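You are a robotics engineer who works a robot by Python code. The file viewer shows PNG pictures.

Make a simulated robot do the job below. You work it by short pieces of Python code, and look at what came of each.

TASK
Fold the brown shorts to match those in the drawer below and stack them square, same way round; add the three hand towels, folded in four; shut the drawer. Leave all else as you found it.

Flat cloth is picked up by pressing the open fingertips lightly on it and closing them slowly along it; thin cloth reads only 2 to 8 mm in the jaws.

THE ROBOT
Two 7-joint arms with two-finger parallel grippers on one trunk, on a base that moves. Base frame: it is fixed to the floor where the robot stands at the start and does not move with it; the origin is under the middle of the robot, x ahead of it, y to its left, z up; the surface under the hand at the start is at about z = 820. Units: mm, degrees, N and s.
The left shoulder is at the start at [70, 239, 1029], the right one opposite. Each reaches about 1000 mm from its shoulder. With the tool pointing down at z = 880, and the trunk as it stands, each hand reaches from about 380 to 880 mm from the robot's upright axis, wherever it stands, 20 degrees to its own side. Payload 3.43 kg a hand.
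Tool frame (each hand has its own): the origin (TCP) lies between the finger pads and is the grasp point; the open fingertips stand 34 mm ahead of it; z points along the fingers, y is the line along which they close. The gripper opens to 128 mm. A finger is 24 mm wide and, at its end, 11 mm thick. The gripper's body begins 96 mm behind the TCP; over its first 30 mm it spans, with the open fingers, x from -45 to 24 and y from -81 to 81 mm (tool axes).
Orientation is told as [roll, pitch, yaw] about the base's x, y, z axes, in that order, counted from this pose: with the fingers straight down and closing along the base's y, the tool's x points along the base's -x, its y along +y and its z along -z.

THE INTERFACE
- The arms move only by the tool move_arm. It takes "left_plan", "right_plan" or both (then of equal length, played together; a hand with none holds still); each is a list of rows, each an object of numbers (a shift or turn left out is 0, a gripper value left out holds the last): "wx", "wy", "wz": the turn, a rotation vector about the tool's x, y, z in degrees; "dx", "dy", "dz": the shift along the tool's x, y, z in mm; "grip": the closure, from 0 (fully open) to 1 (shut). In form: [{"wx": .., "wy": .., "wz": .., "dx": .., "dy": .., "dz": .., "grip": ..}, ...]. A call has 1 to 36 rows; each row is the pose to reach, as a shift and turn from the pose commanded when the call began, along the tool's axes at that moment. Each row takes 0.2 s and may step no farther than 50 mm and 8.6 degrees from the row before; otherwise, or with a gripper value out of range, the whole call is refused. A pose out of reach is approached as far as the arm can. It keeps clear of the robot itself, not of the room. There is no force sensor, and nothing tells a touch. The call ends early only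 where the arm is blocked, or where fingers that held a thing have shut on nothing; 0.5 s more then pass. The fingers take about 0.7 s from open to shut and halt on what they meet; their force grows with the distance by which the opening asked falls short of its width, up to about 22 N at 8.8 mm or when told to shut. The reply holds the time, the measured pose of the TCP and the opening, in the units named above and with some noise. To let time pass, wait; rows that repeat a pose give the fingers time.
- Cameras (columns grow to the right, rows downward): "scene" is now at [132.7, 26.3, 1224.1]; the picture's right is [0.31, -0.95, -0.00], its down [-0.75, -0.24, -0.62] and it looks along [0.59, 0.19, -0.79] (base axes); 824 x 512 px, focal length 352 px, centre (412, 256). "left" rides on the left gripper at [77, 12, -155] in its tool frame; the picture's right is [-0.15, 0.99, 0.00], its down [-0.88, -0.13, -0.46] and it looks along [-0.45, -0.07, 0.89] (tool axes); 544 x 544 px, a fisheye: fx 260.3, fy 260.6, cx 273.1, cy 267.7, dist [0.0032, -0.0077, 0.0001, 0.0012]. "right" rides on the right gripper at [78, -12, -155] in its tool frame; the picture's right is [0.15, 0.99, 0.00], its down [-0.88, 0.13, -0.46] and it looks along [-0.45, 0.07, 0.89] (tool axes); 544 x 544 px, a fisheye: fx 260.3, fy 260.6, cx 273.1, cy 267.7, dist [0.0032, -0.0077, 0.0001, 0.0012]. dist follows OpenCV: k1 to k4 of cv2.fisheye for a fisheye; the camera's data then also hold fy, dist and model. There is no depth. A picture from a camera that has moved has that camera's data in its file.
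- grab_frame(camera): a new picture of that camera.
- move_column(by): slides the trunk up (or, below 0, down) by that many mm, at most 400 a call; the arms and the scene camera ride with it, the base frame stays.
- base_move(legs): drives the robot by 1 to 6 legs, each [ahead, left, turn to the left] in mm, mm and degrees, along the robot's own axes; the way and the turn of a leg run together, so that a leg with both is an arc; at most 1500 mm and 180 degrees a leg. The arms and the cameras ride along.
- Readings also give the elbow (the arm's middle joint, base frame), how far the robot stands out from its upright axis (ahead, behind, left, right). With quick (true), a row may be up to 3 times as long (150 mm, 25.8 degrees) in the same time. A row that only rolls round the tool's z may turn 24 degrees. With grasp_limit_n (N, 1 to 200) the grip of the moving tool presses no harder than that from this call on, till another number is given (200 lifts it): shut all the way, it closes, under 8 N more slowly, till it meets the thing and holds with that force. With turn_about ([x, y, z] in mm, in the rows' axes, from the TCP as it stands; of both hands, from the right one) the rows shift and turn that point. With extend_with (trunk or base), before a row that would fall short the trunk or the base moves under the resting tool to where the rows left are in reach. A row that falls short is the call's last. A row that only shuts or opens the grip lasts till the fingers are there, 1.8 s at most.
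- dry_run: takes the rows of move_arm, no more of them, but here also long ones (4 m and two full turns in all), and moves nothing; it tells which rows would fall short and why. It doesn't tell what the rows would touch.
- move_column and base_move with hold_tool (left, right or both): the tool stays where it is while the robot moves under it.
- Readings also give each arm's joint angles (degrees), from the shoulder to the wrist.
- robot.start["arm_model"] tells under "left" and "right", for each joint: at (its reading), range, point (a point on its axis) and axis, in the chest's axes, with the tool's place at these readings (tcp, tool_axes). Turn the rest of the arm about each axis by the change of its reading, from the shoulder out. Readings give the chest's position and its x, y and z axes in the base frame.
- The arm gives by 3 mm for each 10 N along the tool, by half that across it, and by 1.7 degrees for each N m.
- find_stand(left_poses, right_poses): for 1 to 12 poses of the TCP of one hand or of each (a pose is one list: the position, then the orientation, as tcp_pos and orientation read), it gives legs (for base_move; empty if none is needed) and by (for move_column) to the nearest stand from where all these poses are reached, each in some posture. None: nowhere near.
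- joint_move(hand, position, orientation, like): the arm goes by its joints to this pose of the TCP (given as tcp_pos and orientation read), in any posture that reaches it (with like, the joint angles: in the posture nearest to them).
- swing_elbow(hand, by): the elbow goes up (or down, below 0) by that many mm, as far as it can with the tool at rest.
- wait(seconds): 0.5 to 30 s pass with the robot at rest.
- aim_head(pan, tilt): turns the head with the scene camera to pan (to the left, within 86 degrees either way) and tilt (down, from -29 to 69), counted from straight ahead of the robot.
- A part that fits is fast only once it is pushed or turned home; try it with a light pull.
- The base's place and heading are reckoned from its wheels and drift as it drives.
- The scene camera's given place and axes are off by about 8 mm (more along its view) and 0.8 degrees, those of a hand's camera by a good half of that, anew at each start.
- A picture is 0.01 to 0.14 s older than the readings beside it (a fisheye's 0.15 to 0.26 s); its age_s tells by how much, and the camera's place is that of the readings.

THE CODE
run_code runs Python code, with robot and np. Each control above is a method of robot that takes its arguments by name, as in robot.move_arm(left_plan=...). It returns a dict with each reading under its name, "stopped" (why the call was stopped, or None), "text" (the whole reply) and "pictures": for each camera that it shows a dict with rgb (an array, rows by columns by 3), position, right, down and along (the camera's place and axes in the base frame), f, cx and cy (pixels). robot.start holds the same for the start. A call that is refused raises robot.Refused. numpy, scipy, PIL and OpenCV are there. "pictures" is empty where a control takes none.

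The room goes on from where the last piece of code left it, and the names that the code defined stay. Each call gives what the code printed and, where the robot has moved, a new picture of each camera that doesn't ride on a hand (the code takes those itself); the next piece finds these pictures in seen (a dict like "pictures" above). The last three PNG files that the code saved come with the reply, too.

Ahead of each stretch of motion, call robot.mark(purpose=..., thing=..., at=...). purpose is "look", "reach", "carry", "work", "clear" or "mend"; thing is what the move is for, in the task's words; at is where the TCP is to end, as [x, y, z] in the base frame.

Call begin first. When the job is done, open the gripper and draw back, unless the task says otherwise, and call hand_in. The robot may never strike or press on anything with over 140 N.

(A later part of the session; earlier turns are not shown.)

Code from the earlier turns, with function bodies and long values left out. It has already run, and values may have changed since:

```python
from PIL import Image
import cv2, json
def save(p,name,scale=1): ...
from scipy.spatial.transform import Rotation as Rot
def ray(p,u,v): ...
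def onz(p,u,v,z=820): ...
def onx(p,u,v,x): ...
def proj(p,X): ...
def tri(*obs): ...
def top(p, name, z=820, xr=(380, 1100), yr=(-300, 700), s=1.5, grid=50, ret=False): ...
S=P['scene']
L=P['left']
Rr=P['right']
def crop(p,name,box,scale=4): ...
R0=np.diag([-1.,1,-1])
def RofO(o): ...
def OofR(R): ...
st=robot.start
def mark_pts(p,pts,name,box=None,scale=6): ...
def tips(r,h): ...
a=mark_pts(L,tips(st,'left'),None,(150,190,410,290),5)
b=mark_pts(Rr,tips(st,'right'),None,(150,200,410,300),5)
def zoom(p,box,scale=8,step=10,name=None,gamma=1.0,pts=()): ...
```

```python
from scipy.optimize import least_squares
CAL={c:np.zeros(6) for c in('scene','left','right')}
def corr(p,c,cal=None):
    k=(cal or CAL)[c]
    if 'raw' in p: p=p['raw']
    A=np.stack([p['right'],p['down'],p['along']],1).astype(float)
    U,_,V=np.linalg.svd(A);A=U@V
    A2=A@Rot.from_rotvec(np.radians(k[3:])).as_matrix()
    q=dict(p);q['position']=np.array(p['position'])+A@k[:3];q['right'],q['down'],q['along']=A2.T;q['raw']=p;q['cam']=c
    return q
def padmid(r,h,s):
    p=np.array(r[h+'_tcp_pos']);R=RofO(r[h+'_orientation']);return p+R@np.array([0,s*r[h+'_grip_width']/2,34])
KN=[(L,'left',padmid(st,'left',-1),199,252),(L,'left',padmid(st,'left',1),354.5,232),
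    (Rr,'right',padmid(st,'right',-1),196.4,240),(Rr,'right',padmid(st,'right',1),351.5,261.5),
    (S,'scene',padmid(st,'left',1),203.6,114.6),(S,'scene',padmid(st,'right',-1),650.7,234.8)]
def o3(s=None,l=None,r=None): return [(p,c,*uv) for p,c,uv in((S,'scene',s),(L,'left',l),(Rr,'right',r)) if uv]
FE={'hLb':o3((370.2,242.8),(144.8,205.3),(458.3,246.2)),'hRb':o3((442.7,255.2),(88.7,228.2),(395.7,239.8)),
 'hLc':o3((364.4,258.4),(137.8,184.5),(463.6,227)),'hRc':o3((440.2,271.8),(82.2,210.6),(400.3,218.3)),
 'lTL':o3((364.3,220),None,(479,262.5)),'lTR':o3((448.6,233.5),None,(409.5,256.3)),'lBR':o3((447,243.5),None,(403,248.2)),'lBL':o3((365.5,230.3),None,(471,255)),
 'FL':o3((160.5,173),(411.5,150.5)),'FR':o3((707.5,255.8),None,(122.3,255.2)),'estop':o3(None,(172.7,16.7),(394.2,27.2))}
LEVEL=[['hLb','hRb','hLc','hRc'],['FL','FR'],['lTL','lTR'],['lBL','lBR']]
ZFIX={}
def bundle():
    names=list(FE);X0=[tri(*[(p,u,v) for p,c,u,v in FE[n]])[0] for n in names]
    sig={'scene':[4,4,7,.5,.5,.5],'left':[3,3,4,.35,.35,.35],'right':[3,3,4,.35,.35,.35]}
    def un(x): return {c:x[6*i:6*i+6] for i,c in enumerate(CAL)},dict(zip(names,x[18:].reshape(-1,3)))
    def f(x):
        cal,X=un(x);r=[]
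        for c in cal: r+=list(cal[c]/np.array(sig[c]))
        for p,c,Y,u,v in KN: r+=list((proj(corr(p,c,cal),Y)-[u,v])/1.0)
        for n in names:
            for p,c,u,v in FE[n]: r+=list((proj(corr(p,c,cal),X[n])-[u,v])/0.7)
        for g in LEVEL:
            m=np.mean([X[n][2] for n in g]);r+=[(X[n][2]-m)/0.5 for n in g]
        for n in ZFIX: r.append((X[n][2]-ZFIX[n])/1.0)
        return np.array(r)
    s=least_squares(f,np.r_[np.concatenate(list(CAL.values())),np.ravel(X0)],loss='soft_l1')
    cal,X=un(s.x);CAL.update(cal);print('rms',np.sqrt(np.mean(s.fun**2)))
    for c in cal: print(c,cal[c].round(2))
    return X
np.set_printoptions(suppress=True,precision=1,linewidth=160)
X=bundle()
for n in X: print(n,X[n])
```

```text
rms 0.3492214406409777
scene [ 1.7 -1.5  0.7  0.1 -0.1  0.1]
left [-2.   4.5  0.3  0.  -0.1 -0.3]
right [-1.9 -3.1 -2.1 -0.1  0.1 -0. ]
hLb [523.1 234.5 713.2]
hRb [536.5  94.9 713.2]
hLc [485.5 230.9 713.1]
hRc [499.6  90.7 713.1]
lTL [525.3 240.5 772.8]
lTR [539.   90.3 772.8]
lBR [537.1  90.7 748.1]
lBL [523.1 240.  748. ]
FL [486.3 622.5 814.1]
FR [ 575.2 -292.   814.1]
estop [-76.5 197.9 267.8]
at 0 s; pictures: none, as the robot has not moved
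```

```python
robot.mark(purpose='look',thing='room around the robot',at=[511,-108,923])
r=robot.aim_head(pan=-86,tilt=40)
p1=robot.grab_frame(camera='scene')['pictures']['scene'];save(p1,'a.png',1.6)
r=robot.aim_head(pan=86,tilt=40)
p2=robot.grab_frame(camera='scene')['pictures']['scene'];save(p2,'b.png',1.6)
print(r['text'])
```

```text
time_s: 5.2
left_tcp_pos: [543.9, 451.5, 949.9]
left_orientation: [-0.2, 0.2, 0.0]
left_grip_width: 127.9
left_joint angles: [-30.9, 126.1, 29.4, 101.4, 119.1, -78.1, 26.8]
left_elbow: [231.0, 576.0, 1242.0]
right_tcp_pos: [511.4, -108.2, 923.5]
right_orientation: [-0.2, 0.1, -0.1]
right_grip_width: 127.9
right_joint angles: [101.6, 31.6, -83.1, 114.4, -75.7, 97.6, -95.6]
right_elbow: [443.0, -437.0, 1109.0]
trunk travel left (down, up): [-509.0, 431.0]
robot x, y, heading: [-2.2, 1.2, 0.0]
stands out: [600.0, 300.0, 660.0, 500.0]
chest position: [3.8, 1.1, 1028.6]
chest axes: [[1.0, 0.0, -0.0037], [0.0, 1.0, -0.001], [0.0037, 0.001, 1.0]]
head pan, tilt: [85.8, 40.0]
at 5 s; pictures: scene, a.png, b.png
```

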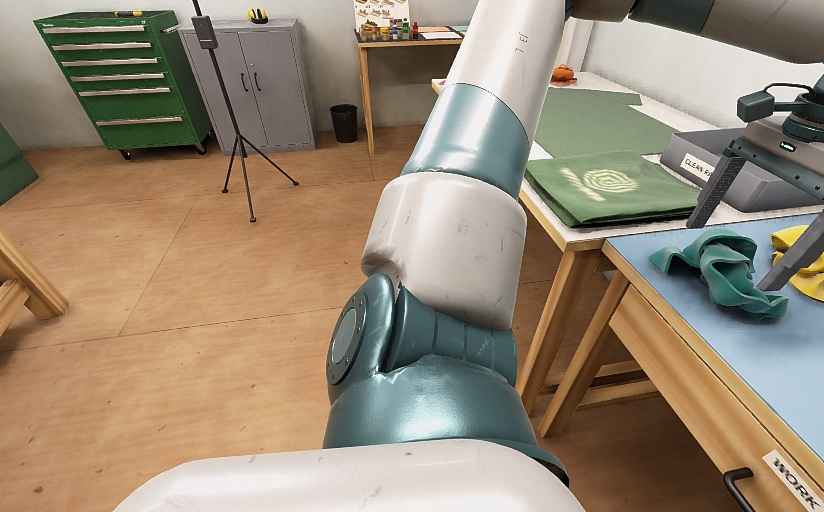

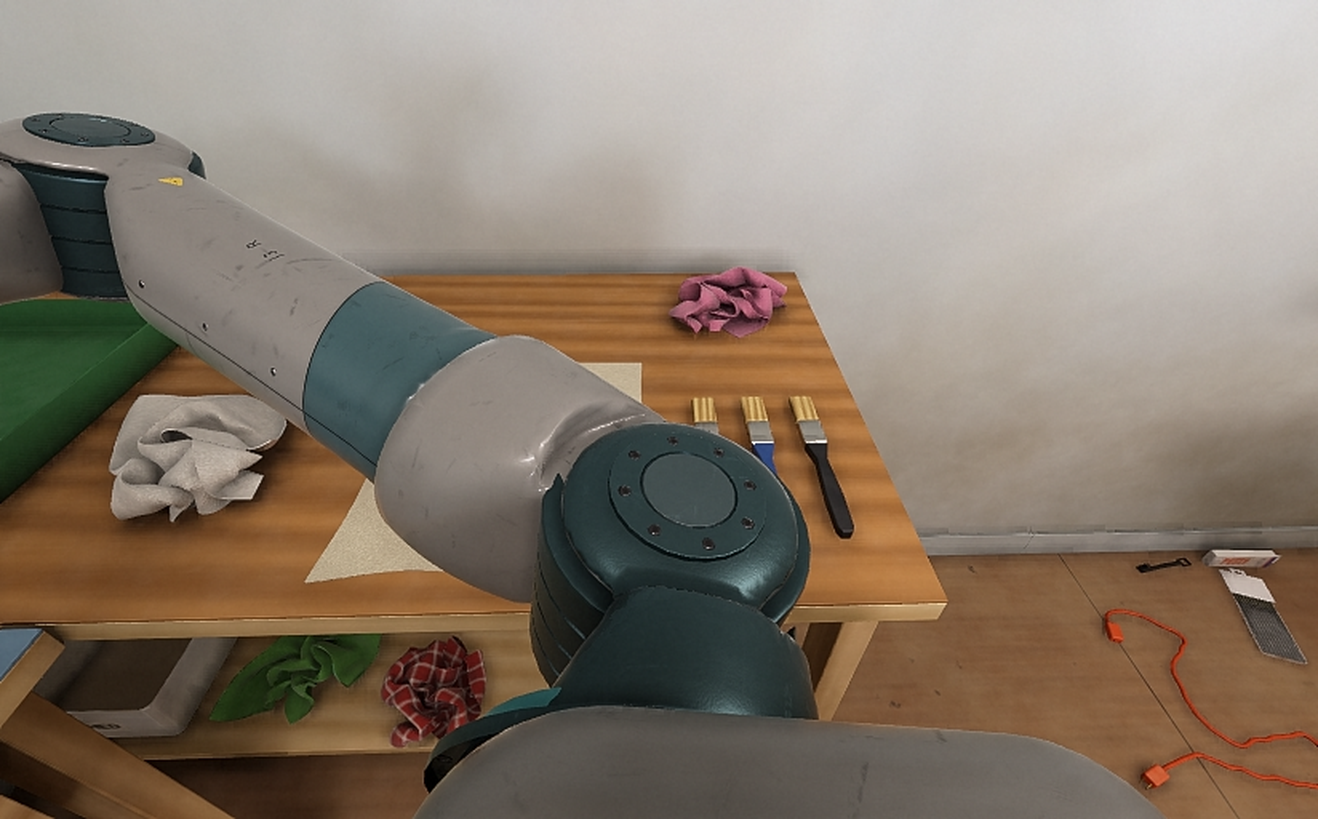

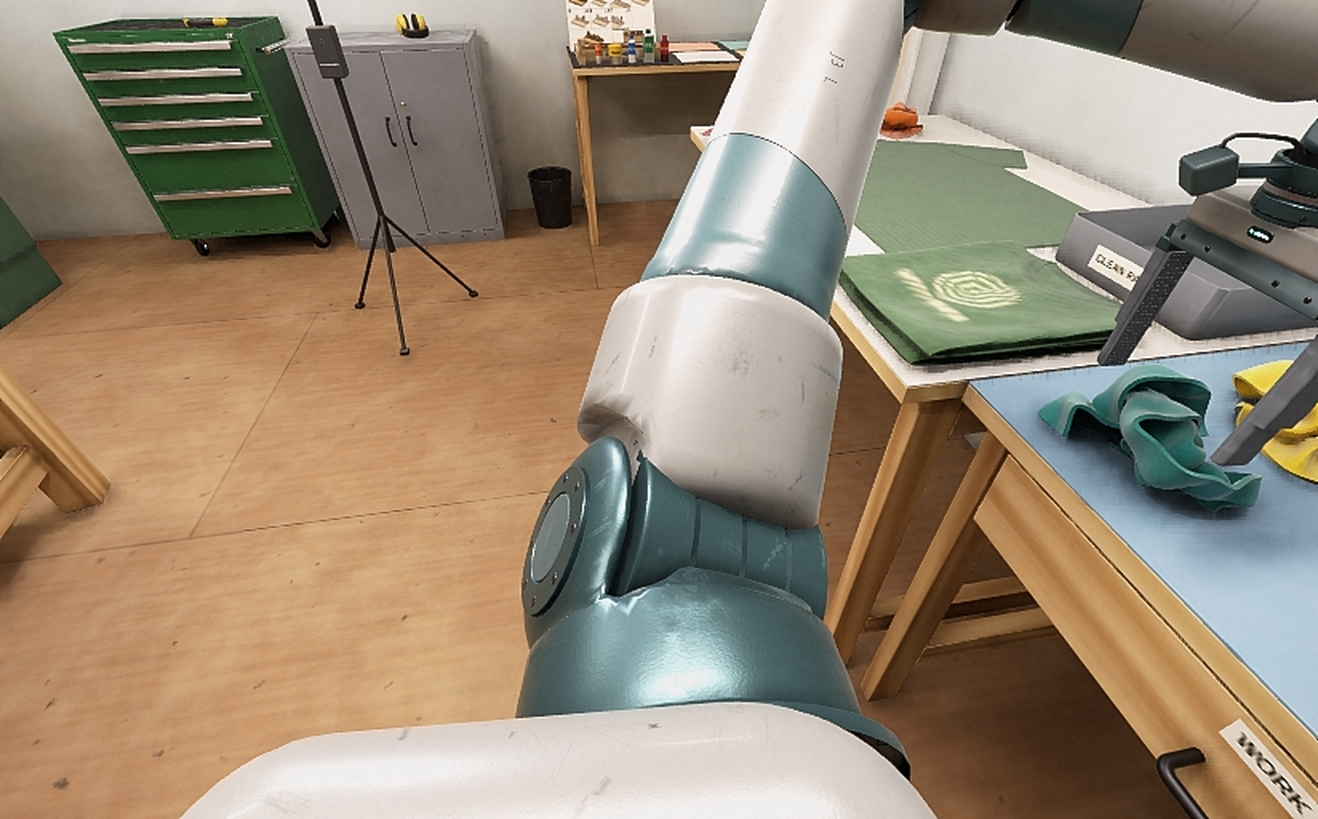

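```python
p1=corr(p1,'scene');p2=corr(p2,'scene');S=corr(S,'scene');L=corr(L,'left');Rr=corr(Rr,'right')
print('bench leg',onz(p2,68,305,0),onz(p2,40,320,0))
print('plug',onz(p1,722,484,0),onz(p1,696,392,0))
print('right table corner',onz(p1,591,376,814),onz(p1,25,391,814))
TO=np.array([530.8,165.2,0]);TH=5.55
def Rz(a): return Rot.from_euler('z',a,degrees=True).as_matrix()
def W(u,v,z): return TO+Rz(TH)@np.array([u,v,z],float)
def T(X): return (np.asarray(X,float)-TO)@Rz(TH)
print(T(onz(p1,591,376,814)),T(onz(p1,25,391,814)),T([-2.2,1.2,0]),T([492.5,160.8,713]))
def state():
    return robot.grab_frame(camera='scene')
def rel(p0,R0_,p,R,g=None):
    d=R0_.T@(np.asarray(p)-p0);w=np.degrees(Rot.from_matrix(R0_.T@R).as_rotvec())
    row=dict(dx=float(d[0]),dy=float(d[1]),dz=float(d[2]),wx=float(w[0]),wy=float(w[1]),wz=float(w[2]))
    if g is not None: row['grip']=float(np.clip(g,0,1))
    return row
def tool(yaw=0,tilt=0,tdir=0):
    # yaw about the vertical, then fingers leaned by tilt toward heading tdir (world degrees)
    ax=Rz(tdir)@np.array([0,-1.,0])
    return Rot.from_rotvec(ax*np.radians(tilt)).as_matrix()@Rz(yaw)@R0
r=state()
for h,y in(('left',90),('left',-90),('right',90),('right',-90)):
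    p0=np.array(r[h+'_tcp_pos']);Rc=RofO(r[h+'_orientation'])
    R=tool(y,45,0)
    rows=[rel(p0,Rc,[680,100,760],R),rel(p0,Rc,[750,100,705],R),rel(p0,Rc,[550,100,705],R),rel(p0,Rc,[400,100,705],R)]
    d=robot.dry_run(**{h+'_plan':rows});print(h,y,d['text'])
print(d.keys())
```

```text
bench leg [-1491.   1338.8     0. ] [-1557.2  1252.7     0. ]
plug [-875.1 -544.     0. ] [-960.8 -855.5    0. ]
right table corner [-163.4 -369.9  814. ] [ 577.7 -294.4  814. ]
[-742.7 -465.5  814. ] [   2.3 -462.   814. ] [-546.4 -111.7    0. ] [-38.5  -0.7 713. ]
Traceback (most recent call last):
  File "code8", line 24, in <module>
    p0=np.array(r[h+'_tcp_pos']);Rc=RofO(r[h+'_orientation'])
                ~^^^^^^^^^^^^^^
KeyError: 'left_tcp_pos'
at 5 s; pictures: none, as the robot has not moved
```

```python
print(r.keys(), r['text'])
r=robot.start
for h,y in(('left',90),('left',-90),('right',90),('right',-90)):
    p0=np.array(r[h+'_tcp_pos']);Rc=RofO(r[h+'_orientation'])
    R=tool(y,45,0)
    rows=[rel(p0,Rc,[680,100,760],R),rel(p0,Rc,[750,100,705],R),rel(p0,Rc,[550,100,705],R),rel(p0,Rc,[400,100,705],R)]
    d=robot.dry_run(**{h+'_plan':rows});print(h,y,d['text'])
print(d.keys())
```

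```text
dict_keys(['stopped', 'text', 'taken', 'pictures']) taken
left 90 left hand would fall short: row 1, 2, 3, 4 (row 1: joint 1, 7 at its end (1 is at the shoulder); short by 84.0 mm and 19.0 degrees; the last pose is in reach with the trunk moved by 100.0 mm; with extend_with the robot looks for a place from which the rows are in reach)
left -90 left hand would fall short: row 1, 2, 3, 4 (row 1: joint 1, 2 at its end (1 is at the shoulder); short by 115.0 mm and 27.0 degrees; the last pose is in reach with the trunk moved by 100.0 mm; with extend_with the robot looks for a place from which the rows are in reach)
right 90 every row is in reach
right -90 every row is in reach
dict_keys(['stopped', 'text', 'every row is in reach', 'pictures'])
at 5 s; pictures: scene
```

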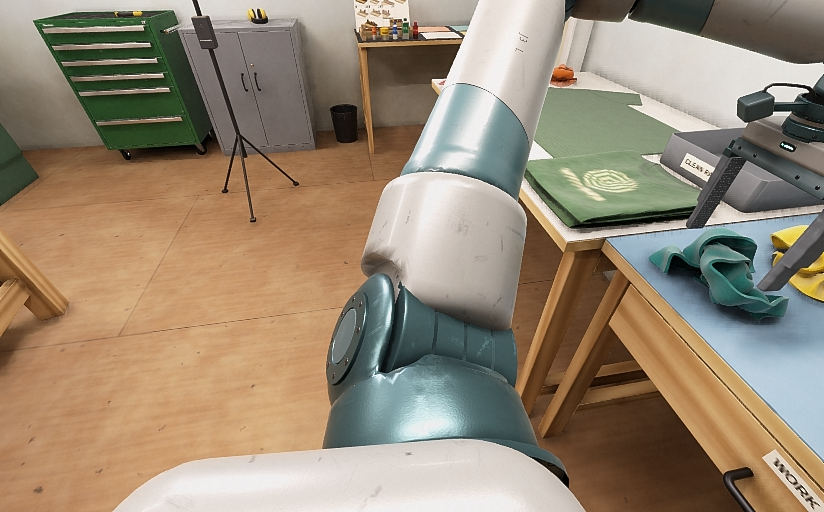

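```python
from scipy.interpolate import PchipInterpolator, CubicSpline
from scipy.spatial.transform import Slerp
AM=robot.start['arm_model'];LAST=dict(robot.start)
def fk(h,q):
    m=AM[h];R=np.eye(3);t=np.zeros(3);pts=[]
    for i in range(7):
        pt=np.array(m['point'][i]);pts.append(R@pt+t)
        a=np.array(m['axis'][i]);Ri=Rot.from_rotvec(a/np.linalg.norm(a)*np.radians(q[i]-m['at'][i])).as_matrix()
        t=t+R@(pt-Ri@pt);R=R@Ri
    return R@np.array(m['tcp'])+t,R@np.array(m['tool_axes']).T,np.array(pts)
def chest(r=None):
    r=r or LAST;return np.array(r['chest position']),np.array(r['chest axes']).T
def ik(h,p,R,q0,ch=None,w=0.02,elbow=None):
    c,A=ch or chest();pc=A.T@(np.asarray(p)-c);Rc=A.T@R;rg=np.array(AM[h]['range']);q0=np.array(q0,float)
    def f(q):
        t,Rq,pts=fk(h,q)
        e=np.r_[t-pc,200*Rot.from_matrix(Rq@Rc.T).as_rotvec(),w*(q-q0)]
        return e
    s=least_squares(f,np.clip(q0,rg[:,0]+3.1,rg[:,1]-3.1),bounds=(rg[:,0]+3,rg[:,1]-3))
    return s.x,float(np.linalg.norm(s.fun[:6])),A@fk(h,s.x)[2][3]+c
CMD={}
def sync(r=None,hands=('left','right')):
    r=r or LAST
    for h in hands:
        g=CMD[h][2] if h in CMD else 0.
        CMD[h]=(np.array(r[h+'_tcp_pos'],float),RofO(r[h+'_orientation']),g)
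sync()
def upd(r):
    global LAST
    if 'left_tcp_pos' in r: LAST=r
    return r
def show(r=None):
    r=r or LAST
    for h in('left','right'):
        print(h,'T',T(r[h+'_tcp_pos']),'o',np.array(r[h+'_orientation'])-[0,0,TH],'w',r[h+'_grip_width'],'q',np.array(r[h+'_joint angles']).round(),'elbowT',T(r[h+'_elbow']).round())
    b=r['robot x, y, heading'];print('t',r['time_s'],'baseT',T([b[0],b[1],0])[:2],round(b[2]-TH,1),'chest z',r['chest position'][2],'stopped',r['stopped'])
def G(w): return float(np.clip(1-w/128.,0,1))
def curve(h,wps,step,ang,smooth=True):
    p0,R_,g=CMD[h];Ps=[p0];Rs=[R_];Gs=[g]
    for w in wps:
        Ps.append(Ps[-1] if w[0] is None else np.asarray(w[0],float));Rs.append(Rs[-1] if len(w)<2 or w[1] is None else w[1]);Gs.append(Gs[-1] if len(w)<3 or w[2] is None else w[2])
    ds=[max(np.linalg.norm(Ps[i+1]-Ps[i])/step,np.degrees(Rot.from_matrix(Rs[i].T@Rs[i+1]).magnitude())/ang,abs(Gs[i+1]-Gs[i])*3,0.05) for i in range(len(wps))]
    return np.array(Ps),Rs,np.array(Gs),np.array(ds)
def plan(left=None,right=None,step=40,ang=7.5,smooth=True,ease=1.5):
    C={h:curve(h,w,step,ang) for h,w in(('left',left),('right',right)) if w}
    same=len(C)==2 and len(left)==len(right)
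    if same:
        ds=np.maximum(C['left'][3],C['right'][3]);C={h:(*c[:3],ds) for h,c in C.items()}
    tot=max(c[3].sum() for c in C.values())
    n=max(1,int(np.ceil(tot+ease)))
    while True:
        e=min(ease,n/2.) if ease else 0
        tt=np.linspace(0,n,n*20+1);v=np.minimum(1,np.minimum(tt,n-tt)/e+0.15) if e else np.ones_like(tt)
        s=np.r_[0,np.cumsum((v[1:]+v[:-1])/2)];s=(s/s[-1])[20::20]
        out={};ok=True
        for h,(Ps,Rs,Gs,ds) in C.items():
            k=np.r_[0,np.cumsum(ds)];k/=k[-1];ss=np.clip(s,0,1)
            pp=PchipInterpolator(k,Ps)(ss) if smooth and len(k)>2 else np.stack([np.interp(ss,k,Ps[:,i]) for i in range(3)],1)
            RR=Slerp(k,Rot.from_matrix(np.array(Rs)))(ss).as_matrix();gg=np.interp(ss,k,Gs)
            out[h]=list(zip(pp,RR,gg))
            a=np.vstack([Ps[0],pp]);b=[Rs[0]]+list(RR)
            if np.linalg.norm(np.diff(a,axis=0),axis=1).max()>49 or max(np.degrees(Rot.from_matrix(b[i].T@b[i+1]).magnitude()) for i in range(n))>8.4: ok=False
        if ok: return out
        n+=1
def rows_of(h,seq): return [rel(CMD[h][0],CMD[h][1],*x) for x in seq]
def play(pl,quiet=False,**kw):
    n=len(next(iter(pl.values())));k=int(np.ceil(n/36));m=int(np.ceil(n/k))
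    for i in range(0,n,m):
        r=upd(robot.move_arm(**{h+'_plan':rows_of(h,s[i:i+m]) for h,s in pl.items()},**kw))
        for h,s in pl.items(): CMD[h]=s[i:i+m][-1]
        err=max(np.linalg.norm(np.array(r[h+'_tcp_pos'])-CMD[h][0]) for h in pl)
        if r['stopped'] or err>12:
            print('!!! stopped/short',r['stopped'],round(err,1),r['text'][:600]);sync(r,tuple(pl));show();raise RuntimeError('move ended short')
    if not quiet: show()
    return r
def dry(pl):
    n=len(next(iter(pl.values())));idx=np.unique(np.linspace(0,n-1,min(n,36)).round().astype(int))
    d=robot.dry_run(**{h+'_plan':rows_of(h,[s[i] for i in idx]) for h,s in pl.items()})
    if 'every row' not in d['text'] or 'short' in d['text']: print('DRY:',d['text']);return False
    return True
def go(left=None,right=None,step=40,ang=7.5,smooth=True,ease=1.5,check=True,quiet=False,**kw):
    pl=plan(left,right,step,ang,smooth,ease)
    if check and not dry(pl): raise RuntimeError('out of reach')
    return play(pl,quiet,**kw)
def cam(c): return corr(robot.grab_frame(camera=c)['pictures'][c],c)
def base_to(u,v,hd=0,**kw):
    b=LAST['robot x, y, heading'];tgt=W(u,v,0);dh=TH+hd-b[2]
    d=Rz(-(b[2]+dh/2))@(tgt-np.array([b[0],b[1],0]));a=np.radians(dh)/2
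    if abs(a)>1e-4: d=d*a/np.sin(a)
    r=upd(robot.base_move(legs=[[float(d[0]),float(d[1]),float(dh)]],**kw));sync();show();return r
def TT(yaw=0,tilt=0,tdir=0): return tool(yaw+TH,tilt,tdir+TH)
def mk(purpose,thing,at): robot.mark(purpose=purpose,thing=thing,at=[round(float(x),1) for x in at])
for y in(90,-90):
    q=LAST['right_joint angles']
    for f in np.linspace(.2,1,5):
        q,e,el=ik('right',np.array([511,-108,923])*(1-f)+f*np.array([750,100,705]),tool(y*f,45*f,0),q)
    print(y,q,e,el)
    for x in(650,550,450,380):
        q,e,el=ik('right',[x,100,705],tool(y,45,0),q);print('  ',x,q,e,el)
```

```text
90 [  89.7   -2.  -115.7   78.9 -134.9   65.6 -168.1] 0.0029713904077688694 [ 497.1 -195.2 1012.6]
   650 [  90.6   -0.8 -115.9   97.6 -138.5   78.  -155.4] 0.004362663658596164 [ 498.1 -203.9 1019.6]
   550 [  89.8   -3.2 -115.9  112.  -139.4   90.8 -144.2] 0.0033769291932763644 [ 496.  -185.8 1013. ]
   450 [  86.7   -9.1 -115.7  122.9 -137.8  104.4 -133. ] 0.003282621047078711 [ 486.8 -142.4  990.6]
   380 [  85.2  -16.3 -117.1  128.4 -133.5  112.  -122.2] 0.0036961096292782497 [470.3 -91.  980.3]
-90 [  74.9    1.8  -92.8   78.9 -149.5   77.4   -4.1] 0.004021627076119615 [ 483.9 -220.4  915.3]
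   650 [  72.9    4.   -94.5   97.6 -152.5   91.1    5.6] 0.003530574774839967 [ 480.  -237.   900.4]
   550 [  70.     2.6  -96.5  112.1 -154.5  105.    14.2] 0.0028496544157303413 [ 472.3 -226.2  878.6]
   450 [  77.5   -5.4 -108.8  123.  -144.8  112.    37. ] 0.011388952163200607 [ 481.3 -168.6  926.8]
   380 [  85.2  -16.3 -117.1  128.4 -133.5  112.    57.8] 0.008672762785454986 [470.3 -91.1 980.3]
at 5 s; pictures: none, as the robot has not moved
```

```python
mk('reach','drawer handle',W(-266,-109,1073))
upd(robot.aim_head(pan=0,tilt=50))
base_to(-780,0,0)
upd(robot.move_column(by=150));sync();show()
S1=cam('scene');save(S1,'a.png',2)
print(LAST['text'])
```

```text
left T [-228.5  446.4  949.8] o [-0.2  0.2 -0. ] w 127.9 q [-31. 126.  29. 101. 119. -78.  27.] elbowT [-542.  572. 1242.]
right T [-261.9 -112.6  923. ] o [-0.2  0.1 -0.1] w 127.9 q [102.  32. -83. 114. -76.  98. -96.] elbowT [-330. -441. 1109.]
t 9.7 baseT [-774.3   -4.4] 0.2 chest z 1028.5 stopped None
left T [-228.   446.5 1099.3] o [-0.2  0.2 -0. ] w 127.9 q [-31. 126.  29. 101. 119. -78.  27.] elbowT [-542.  572. 1391.]
right T [-261.6 -112.7 1072.9] o [-0.2  0.1 -0.1] w 127.9 q [102.  32. -83. 114. -76.  98. -96.] elbowT [-330. -441. 1259.]
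t 12.3 baseT [-774.2   -4.4] 0.2 chest z 1178.2 stopped None
time_s: 12.3
left_tcp_pos: [260.7, 587.6, 1099.3]
left_orientation: [-0.2, 0.2, 5.5]
left_grip_width: 127.9
left_joint angles: [-30.9, 126.1, 29.4, 101.4, 119.1, -78.1, 26.9]
left_elbow: [-64.0, 682.0, 1391.0]
right_tcp_pos: [281.3, 27.7, 1072.9]
right_orientation: [-0.2, 0.1, 5.4]
right_grip_width: 127.9
right_joint angles: [101.5, 31.6, -83.1, 114.4, -75.7, 97.7, -95.5]
right_elbow: [245.0, -306.0, 1259.0]
trunk travel left (down, up): [-659.0, 281.0]
robot x, y, heading: [-239.3, 85.9, 5.7]
stands out: [600.0, 300.0, 660.0, 500.0]
chest position: [-234.1, 87.8, 1178.2]
chest axes: [[0.9954, 0.0953, -0.0038], [-0.0953, 0.9954, -0.0011], [0.0037, 0.0014, 1.0]]
head pan, tilt: [0.0, 50.0]
at 12 s; pictures: scene, a.png
```

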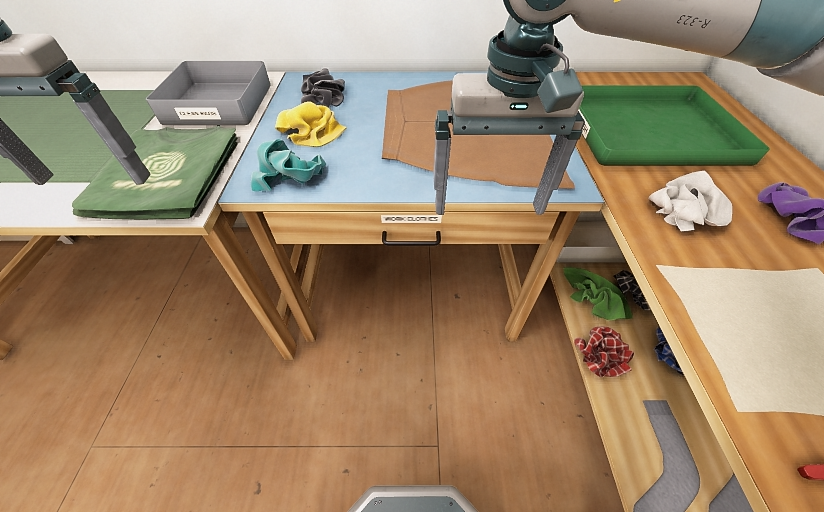

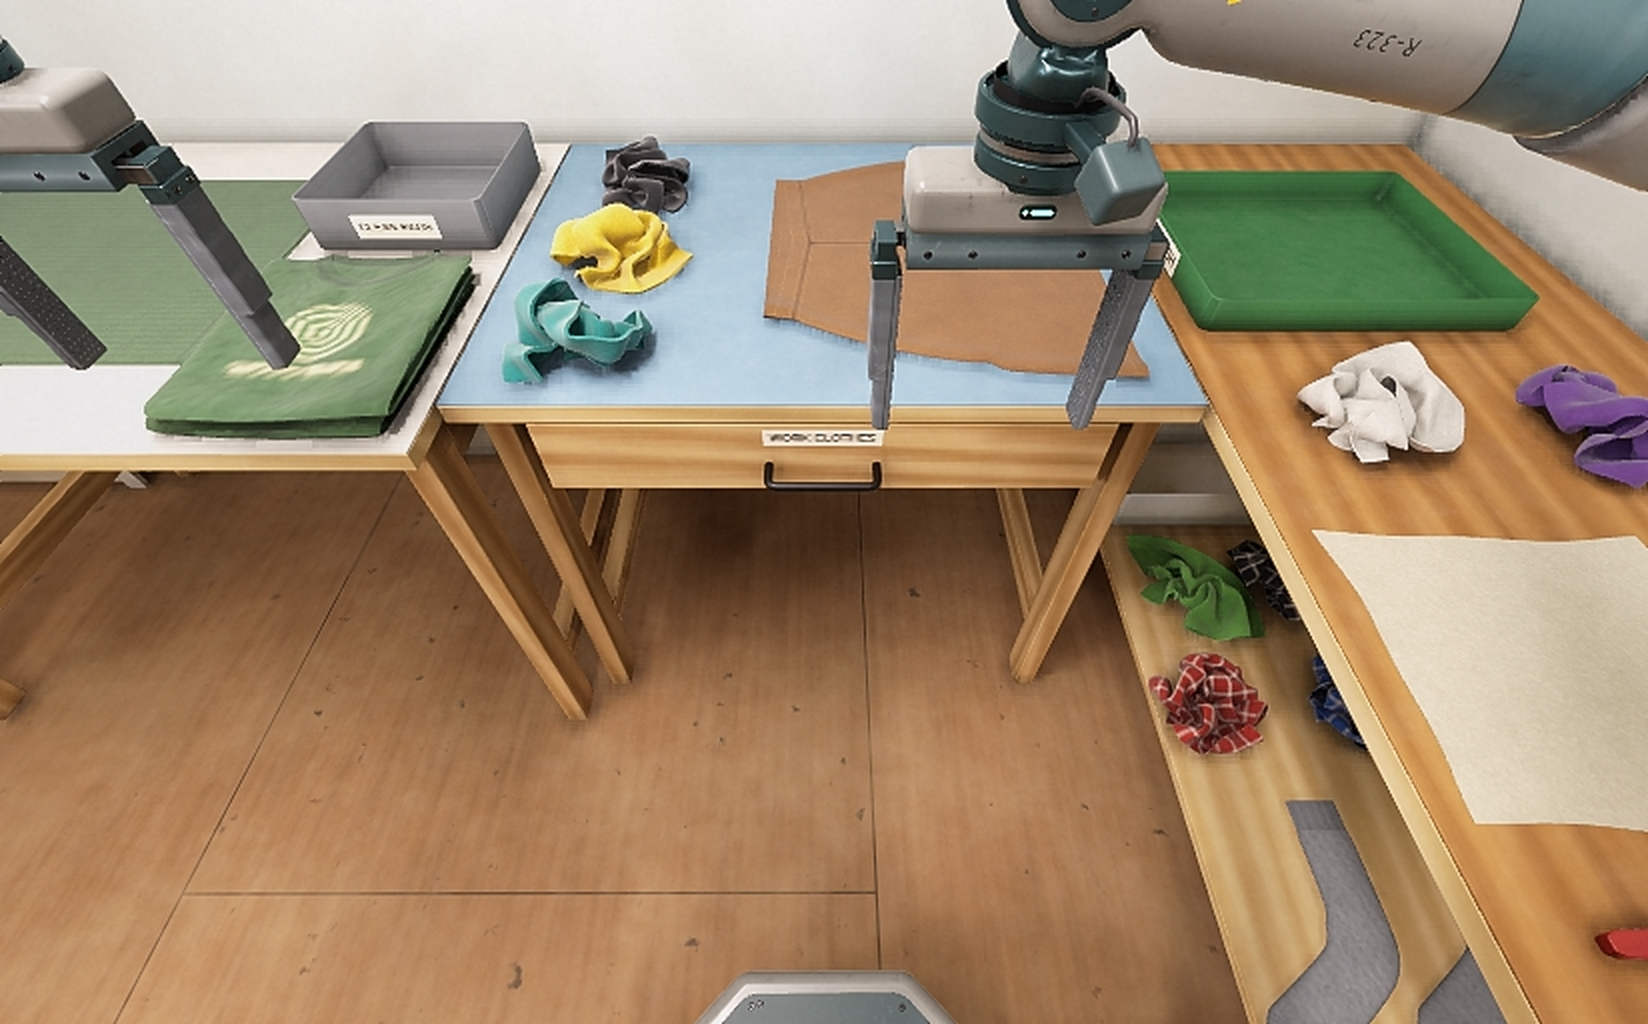

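```python
ZT=814.
pts=[W(0,459,ZT),W(0,-459,ZT),X['hLb'],X['hRb'],X['hLc'],X['hRc'],X['lTL'],X['lBR']]
a=zoom(S1,(200,185,260,230),8,pts=pts);b=zoom(S1,(370,205,450,250),8,pts=pts);c=zoom(S1,(575,185,625,230),8,pts=pts)
Image.fromarray(np.hstack([a,b,c])).save('a.png')
top(S1,'b.png',z=ZT,xr=(400,1400),yr=(-400,800),s=1.0)
```

```text
at 12 s; pictures: a.png, b.png
```

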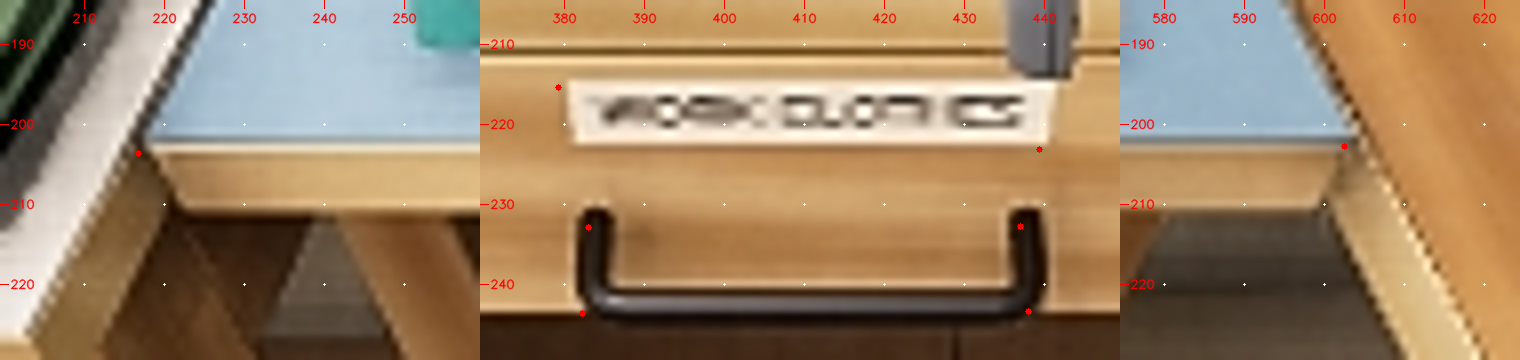

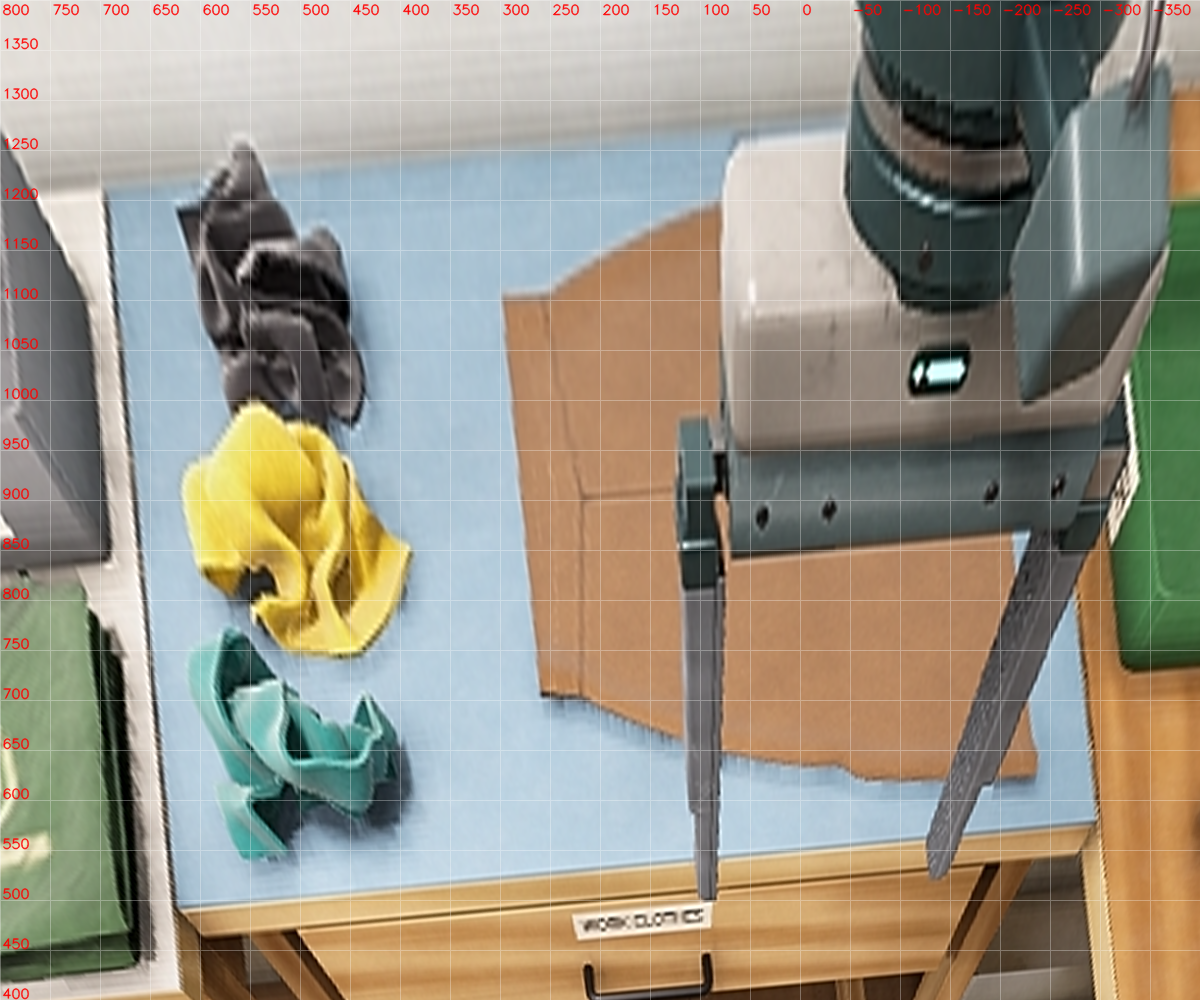

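```python
RH=TT(-90,45,0)
mk('reach','drawer handle',W(-50,-3,728))
pl=plan(right=[(W(-85,-3,763),RH,G(36))])
print(dry(pl), dry(plan(right=[(W(-85,-3,763),RH,G(36)),(W(-50,-3,728),),(W(-430,-3,728),)])))
play(pl)
R1=cam('right');S2=cam('scene')
zoom(R1,(120,120,430,400),4,20,'a.png',pts=[X['hLb'],X['hRb'],X['hLc'],X['hRc'],padmid(LAST,'right',1),padmid(LAST,'right',-1)])
```

```text
True True
left T [-228.6  446.7 1100.1] o [-0.2  0.2 -0.1] w 127.9 q [-31. 126.  30. 101. 119. -79.  27.] elbowT [-543.  571. 1390.]
right T [-85.8  -2.8 764.3] o [ 44.8  -0.1 -90. ] w 36.1 q [  62.   16.  -91.   96. -163.   81.   -2.] elbowT [-330. -330.  980.]
t 16.6 baseT [-774.2   -4.4] 0.2 chest z 1175.0 stopped None
at 17 s; pictures: scene, a.png
```

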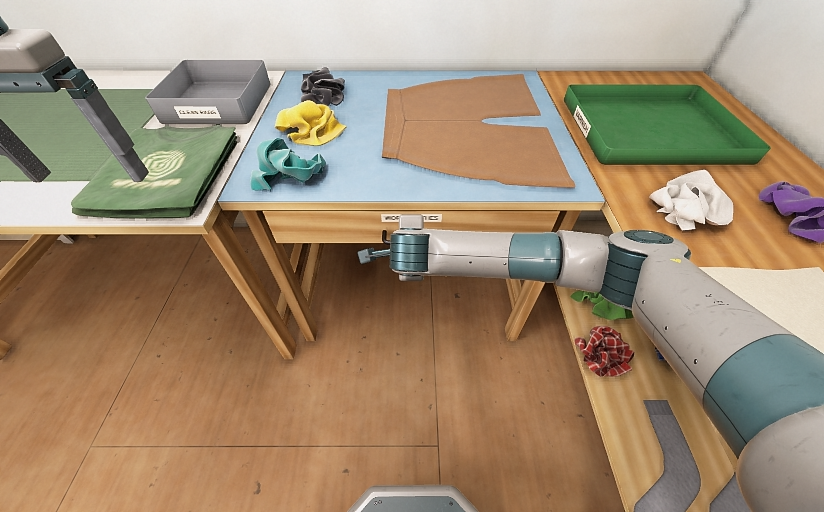

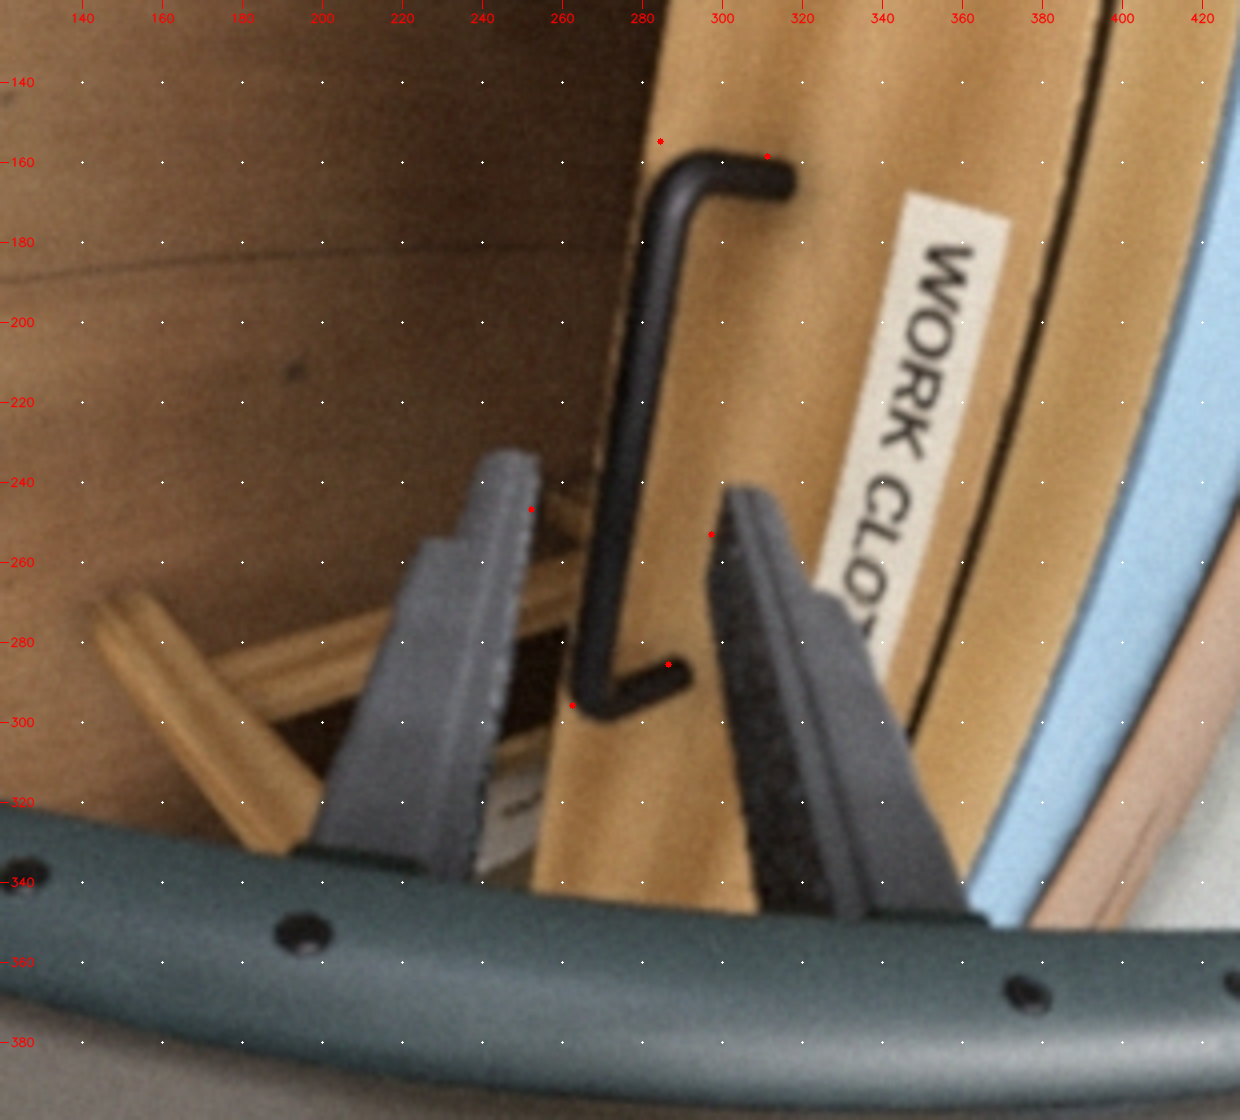

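```python
SHORTS0=S2
go(right=[(W(-49,-3,729),)],step=25,quiet=True)
def grip(left=None,right=None,n=1,**kw):
    pl={h:[(CMD[h][0],CMD[h][1],CMD[h][2]+(g-CMD[h][2])*(i+1)/n) for i in range(n)] for h,g in(('left',left),('right',right)) if g is not None}
    return play(pl,quiet=True,**kw)
grip(right=1);show()
if LAST['right_grip_width']>5:
    mk('work','drawer',W(-369,-3,729))
    go(right=[(W(-369,-3,729),)],step=25,ease=2.5)
S3=cam('scene');save(S3,'a.png',2);R2=cam('right');save(R2,'b.png',2)
```

```text
left T [-228.6  446.7 1100.1] o [-0.2  0.2 -0. ] w 127.9 q [-30. 126.  30. 101. 119. -79.  27.] elbowT [-543.  571. 1390.]
right T [-50.4  -2.6 730.1] o [ 45.2  -0.2 -90. ] w 11.7 q [  61.   14.  -92.   86. -164.   73.   -4.] elbowT [-333. -314.  970.]
t 18.6 baseT [-774.2   -4.4] 0.2 chest z 1175.0 stopped None
left T [-228.1  447.1 1099.7] o [-0.2  0.2 -0.1] w 127.9 q [-31. 126.  30. 102. 119. -78.  27.] elbowT [-542.  571. 1392.]
right T [-366.6   -2.   730.4] o [ 45.6   0.1 -89.8] w 11.7 q [  68.    2. -129.  128. -163.  110.   47.] elbowT [-312. -233. 1002.]
t 22.3 baseT [-774.2   -4.4] 0.2 chest z 1178.1 stopped None
at 22 s; pictures: scene, a.png, b.png
```

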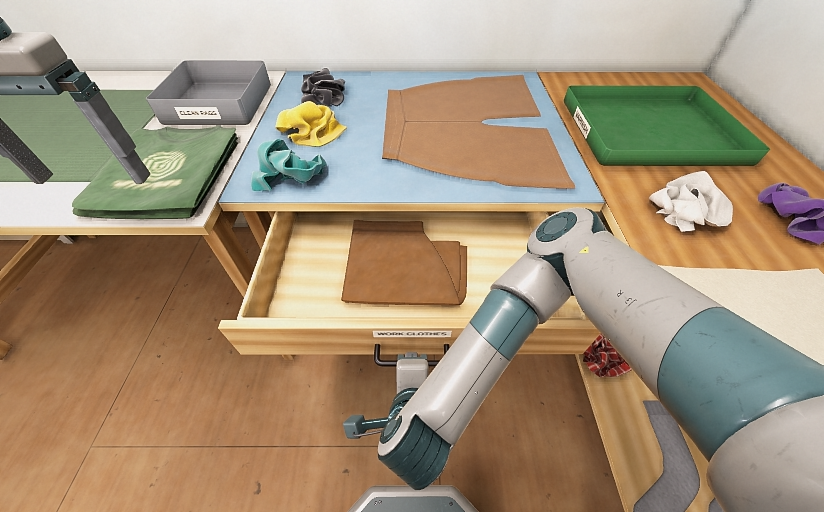

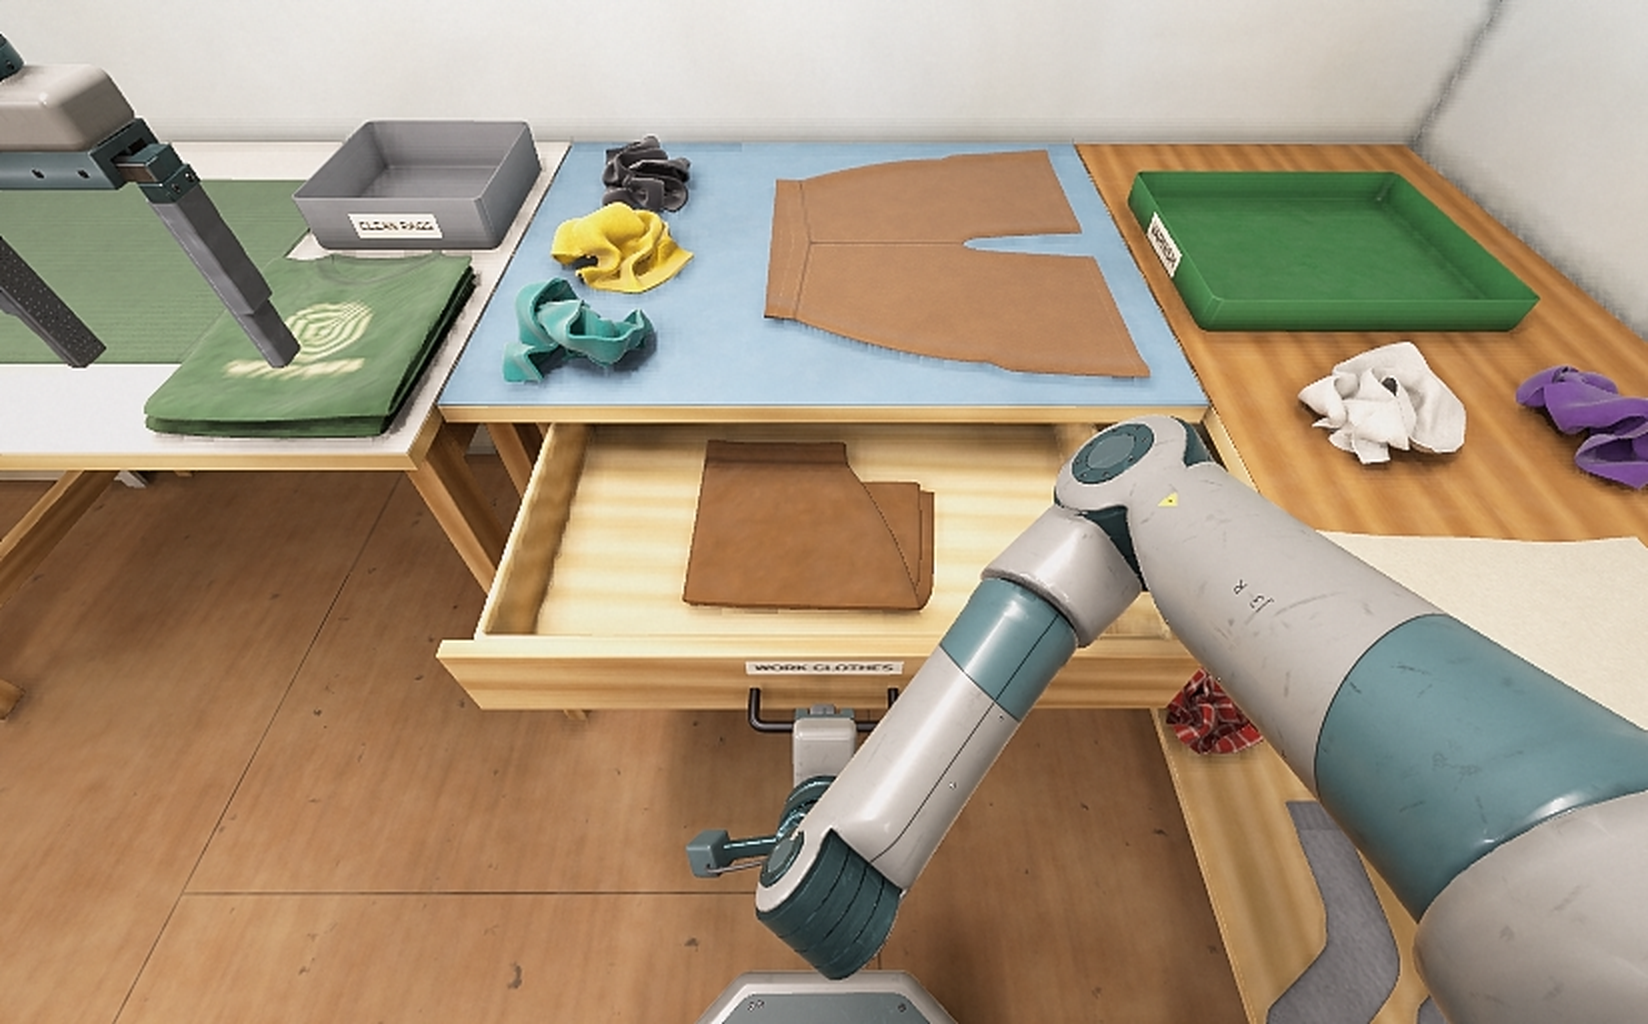

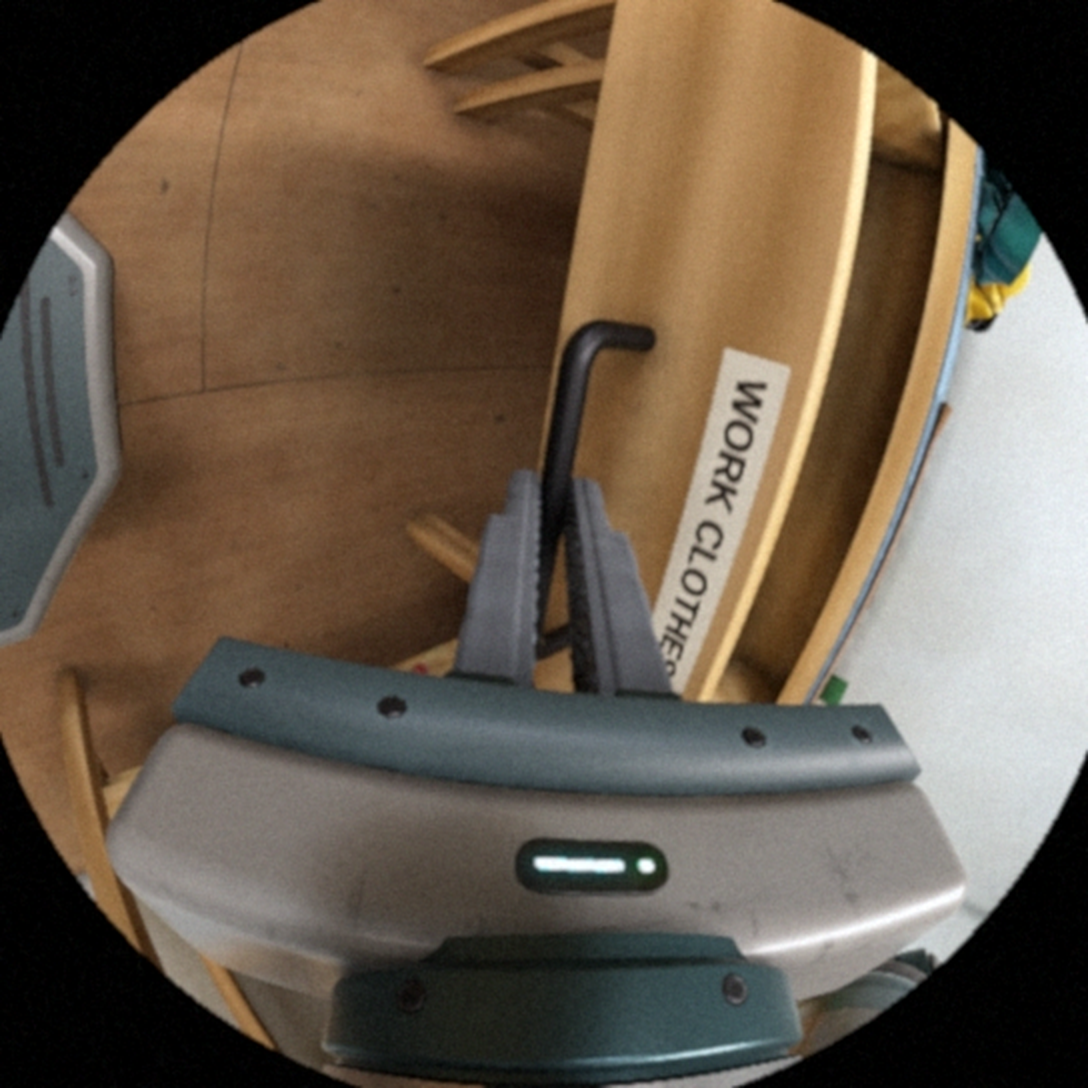

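```python
def avg(c,n=6):
    ps=[cam(c) for _ in range(n)];p=ps[-1]
    im=np.mean([np.asarray(x['rgb'],float) for x in ps],0).round().astype(np.uint8)
    p['rgb']=im;p['raw']=dict(p['raw'],rgb=im);return p
S3=avg('scene');L3=avg('left')
zoom(S3,(325,205,485,320),9,10,'a.png',gamma=0.8);save(L3,'b.png',2)
def topT(p,name,z=None,ur=(-50,750),vr=(-500,500),s=1.4,grid=50,gamma=1.0,pts=()):
    z=ZT if z is None else z
    H=int((ur[1]-ur[0])*s);Wd=int((vr[1]-vr[0])*s)
    us=ur[1]-np.arange(H)/s; vs=vr[1]-np.arange(Wd)/s
    Xt=np.stack([np.repeat(us[:,None],Wd,1),np.repeat(vs[None],H,0),np.full((H,Wd),z)],-1)
    uv=np.nan_to_num(proj(p,Xt@Rz(TH).T+TO),nan=-100).astype(np.float32)
    im=cv2.remap(np.asarray(p['rgb']).astype(np.uint8),uv[...,0],uv[...,1],cv2.INTER_CUBIC)
    if gamma!=1: im=(255*(im/255.)**gamma).astype(np.uint8)
    if grid:
        ov=im.copy();U=range(int(np.ceil(ur[0]/grid))*grid,int(ur[1])+1,grid);V=range(int(np.ceil(vr[0]/grid))*grid,int(vr[1])+1,grid)
        for x in U: r=int((ur[1]-x)*s);cv2.line(ov,(0,r),(Wd,r),(255,255,255),1)
        for y in V: c=int((vr[1]-y)*s);cv2.line(ov,(c,0),(c,H),(255,255,255),1)
        im=cv2.addWeighted(im,0.75,ov,0.25,0)
        for x in U: r=int((ur[1]-x)*s);cv2.putText(im,str(x),(2,r-2),cv2.FONT_HERSHEY_SIMPLEX,0.45,(255,0,0),1,cv2.LINE_AA)
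        for y in V: c=int((vr[1]-y)*s);cv2.putText(im,str(y),(c+2,14),cv2.FONT_HERSHEY_SIMPLEX,0.45,(255,0,0),1,cv2.LINE_AA)
    for q in pts: cv2.circle(im,(int((vr[1]-q[1])*s),int((ur[1]-q[0])*s)),3,(255,0,0),-1)
    if name: Image.fromarray(im).save(name)
    return im
topT(S3,'c.png')
```

```text
at 22 s; pictures: a.png, b.png, c.png
```

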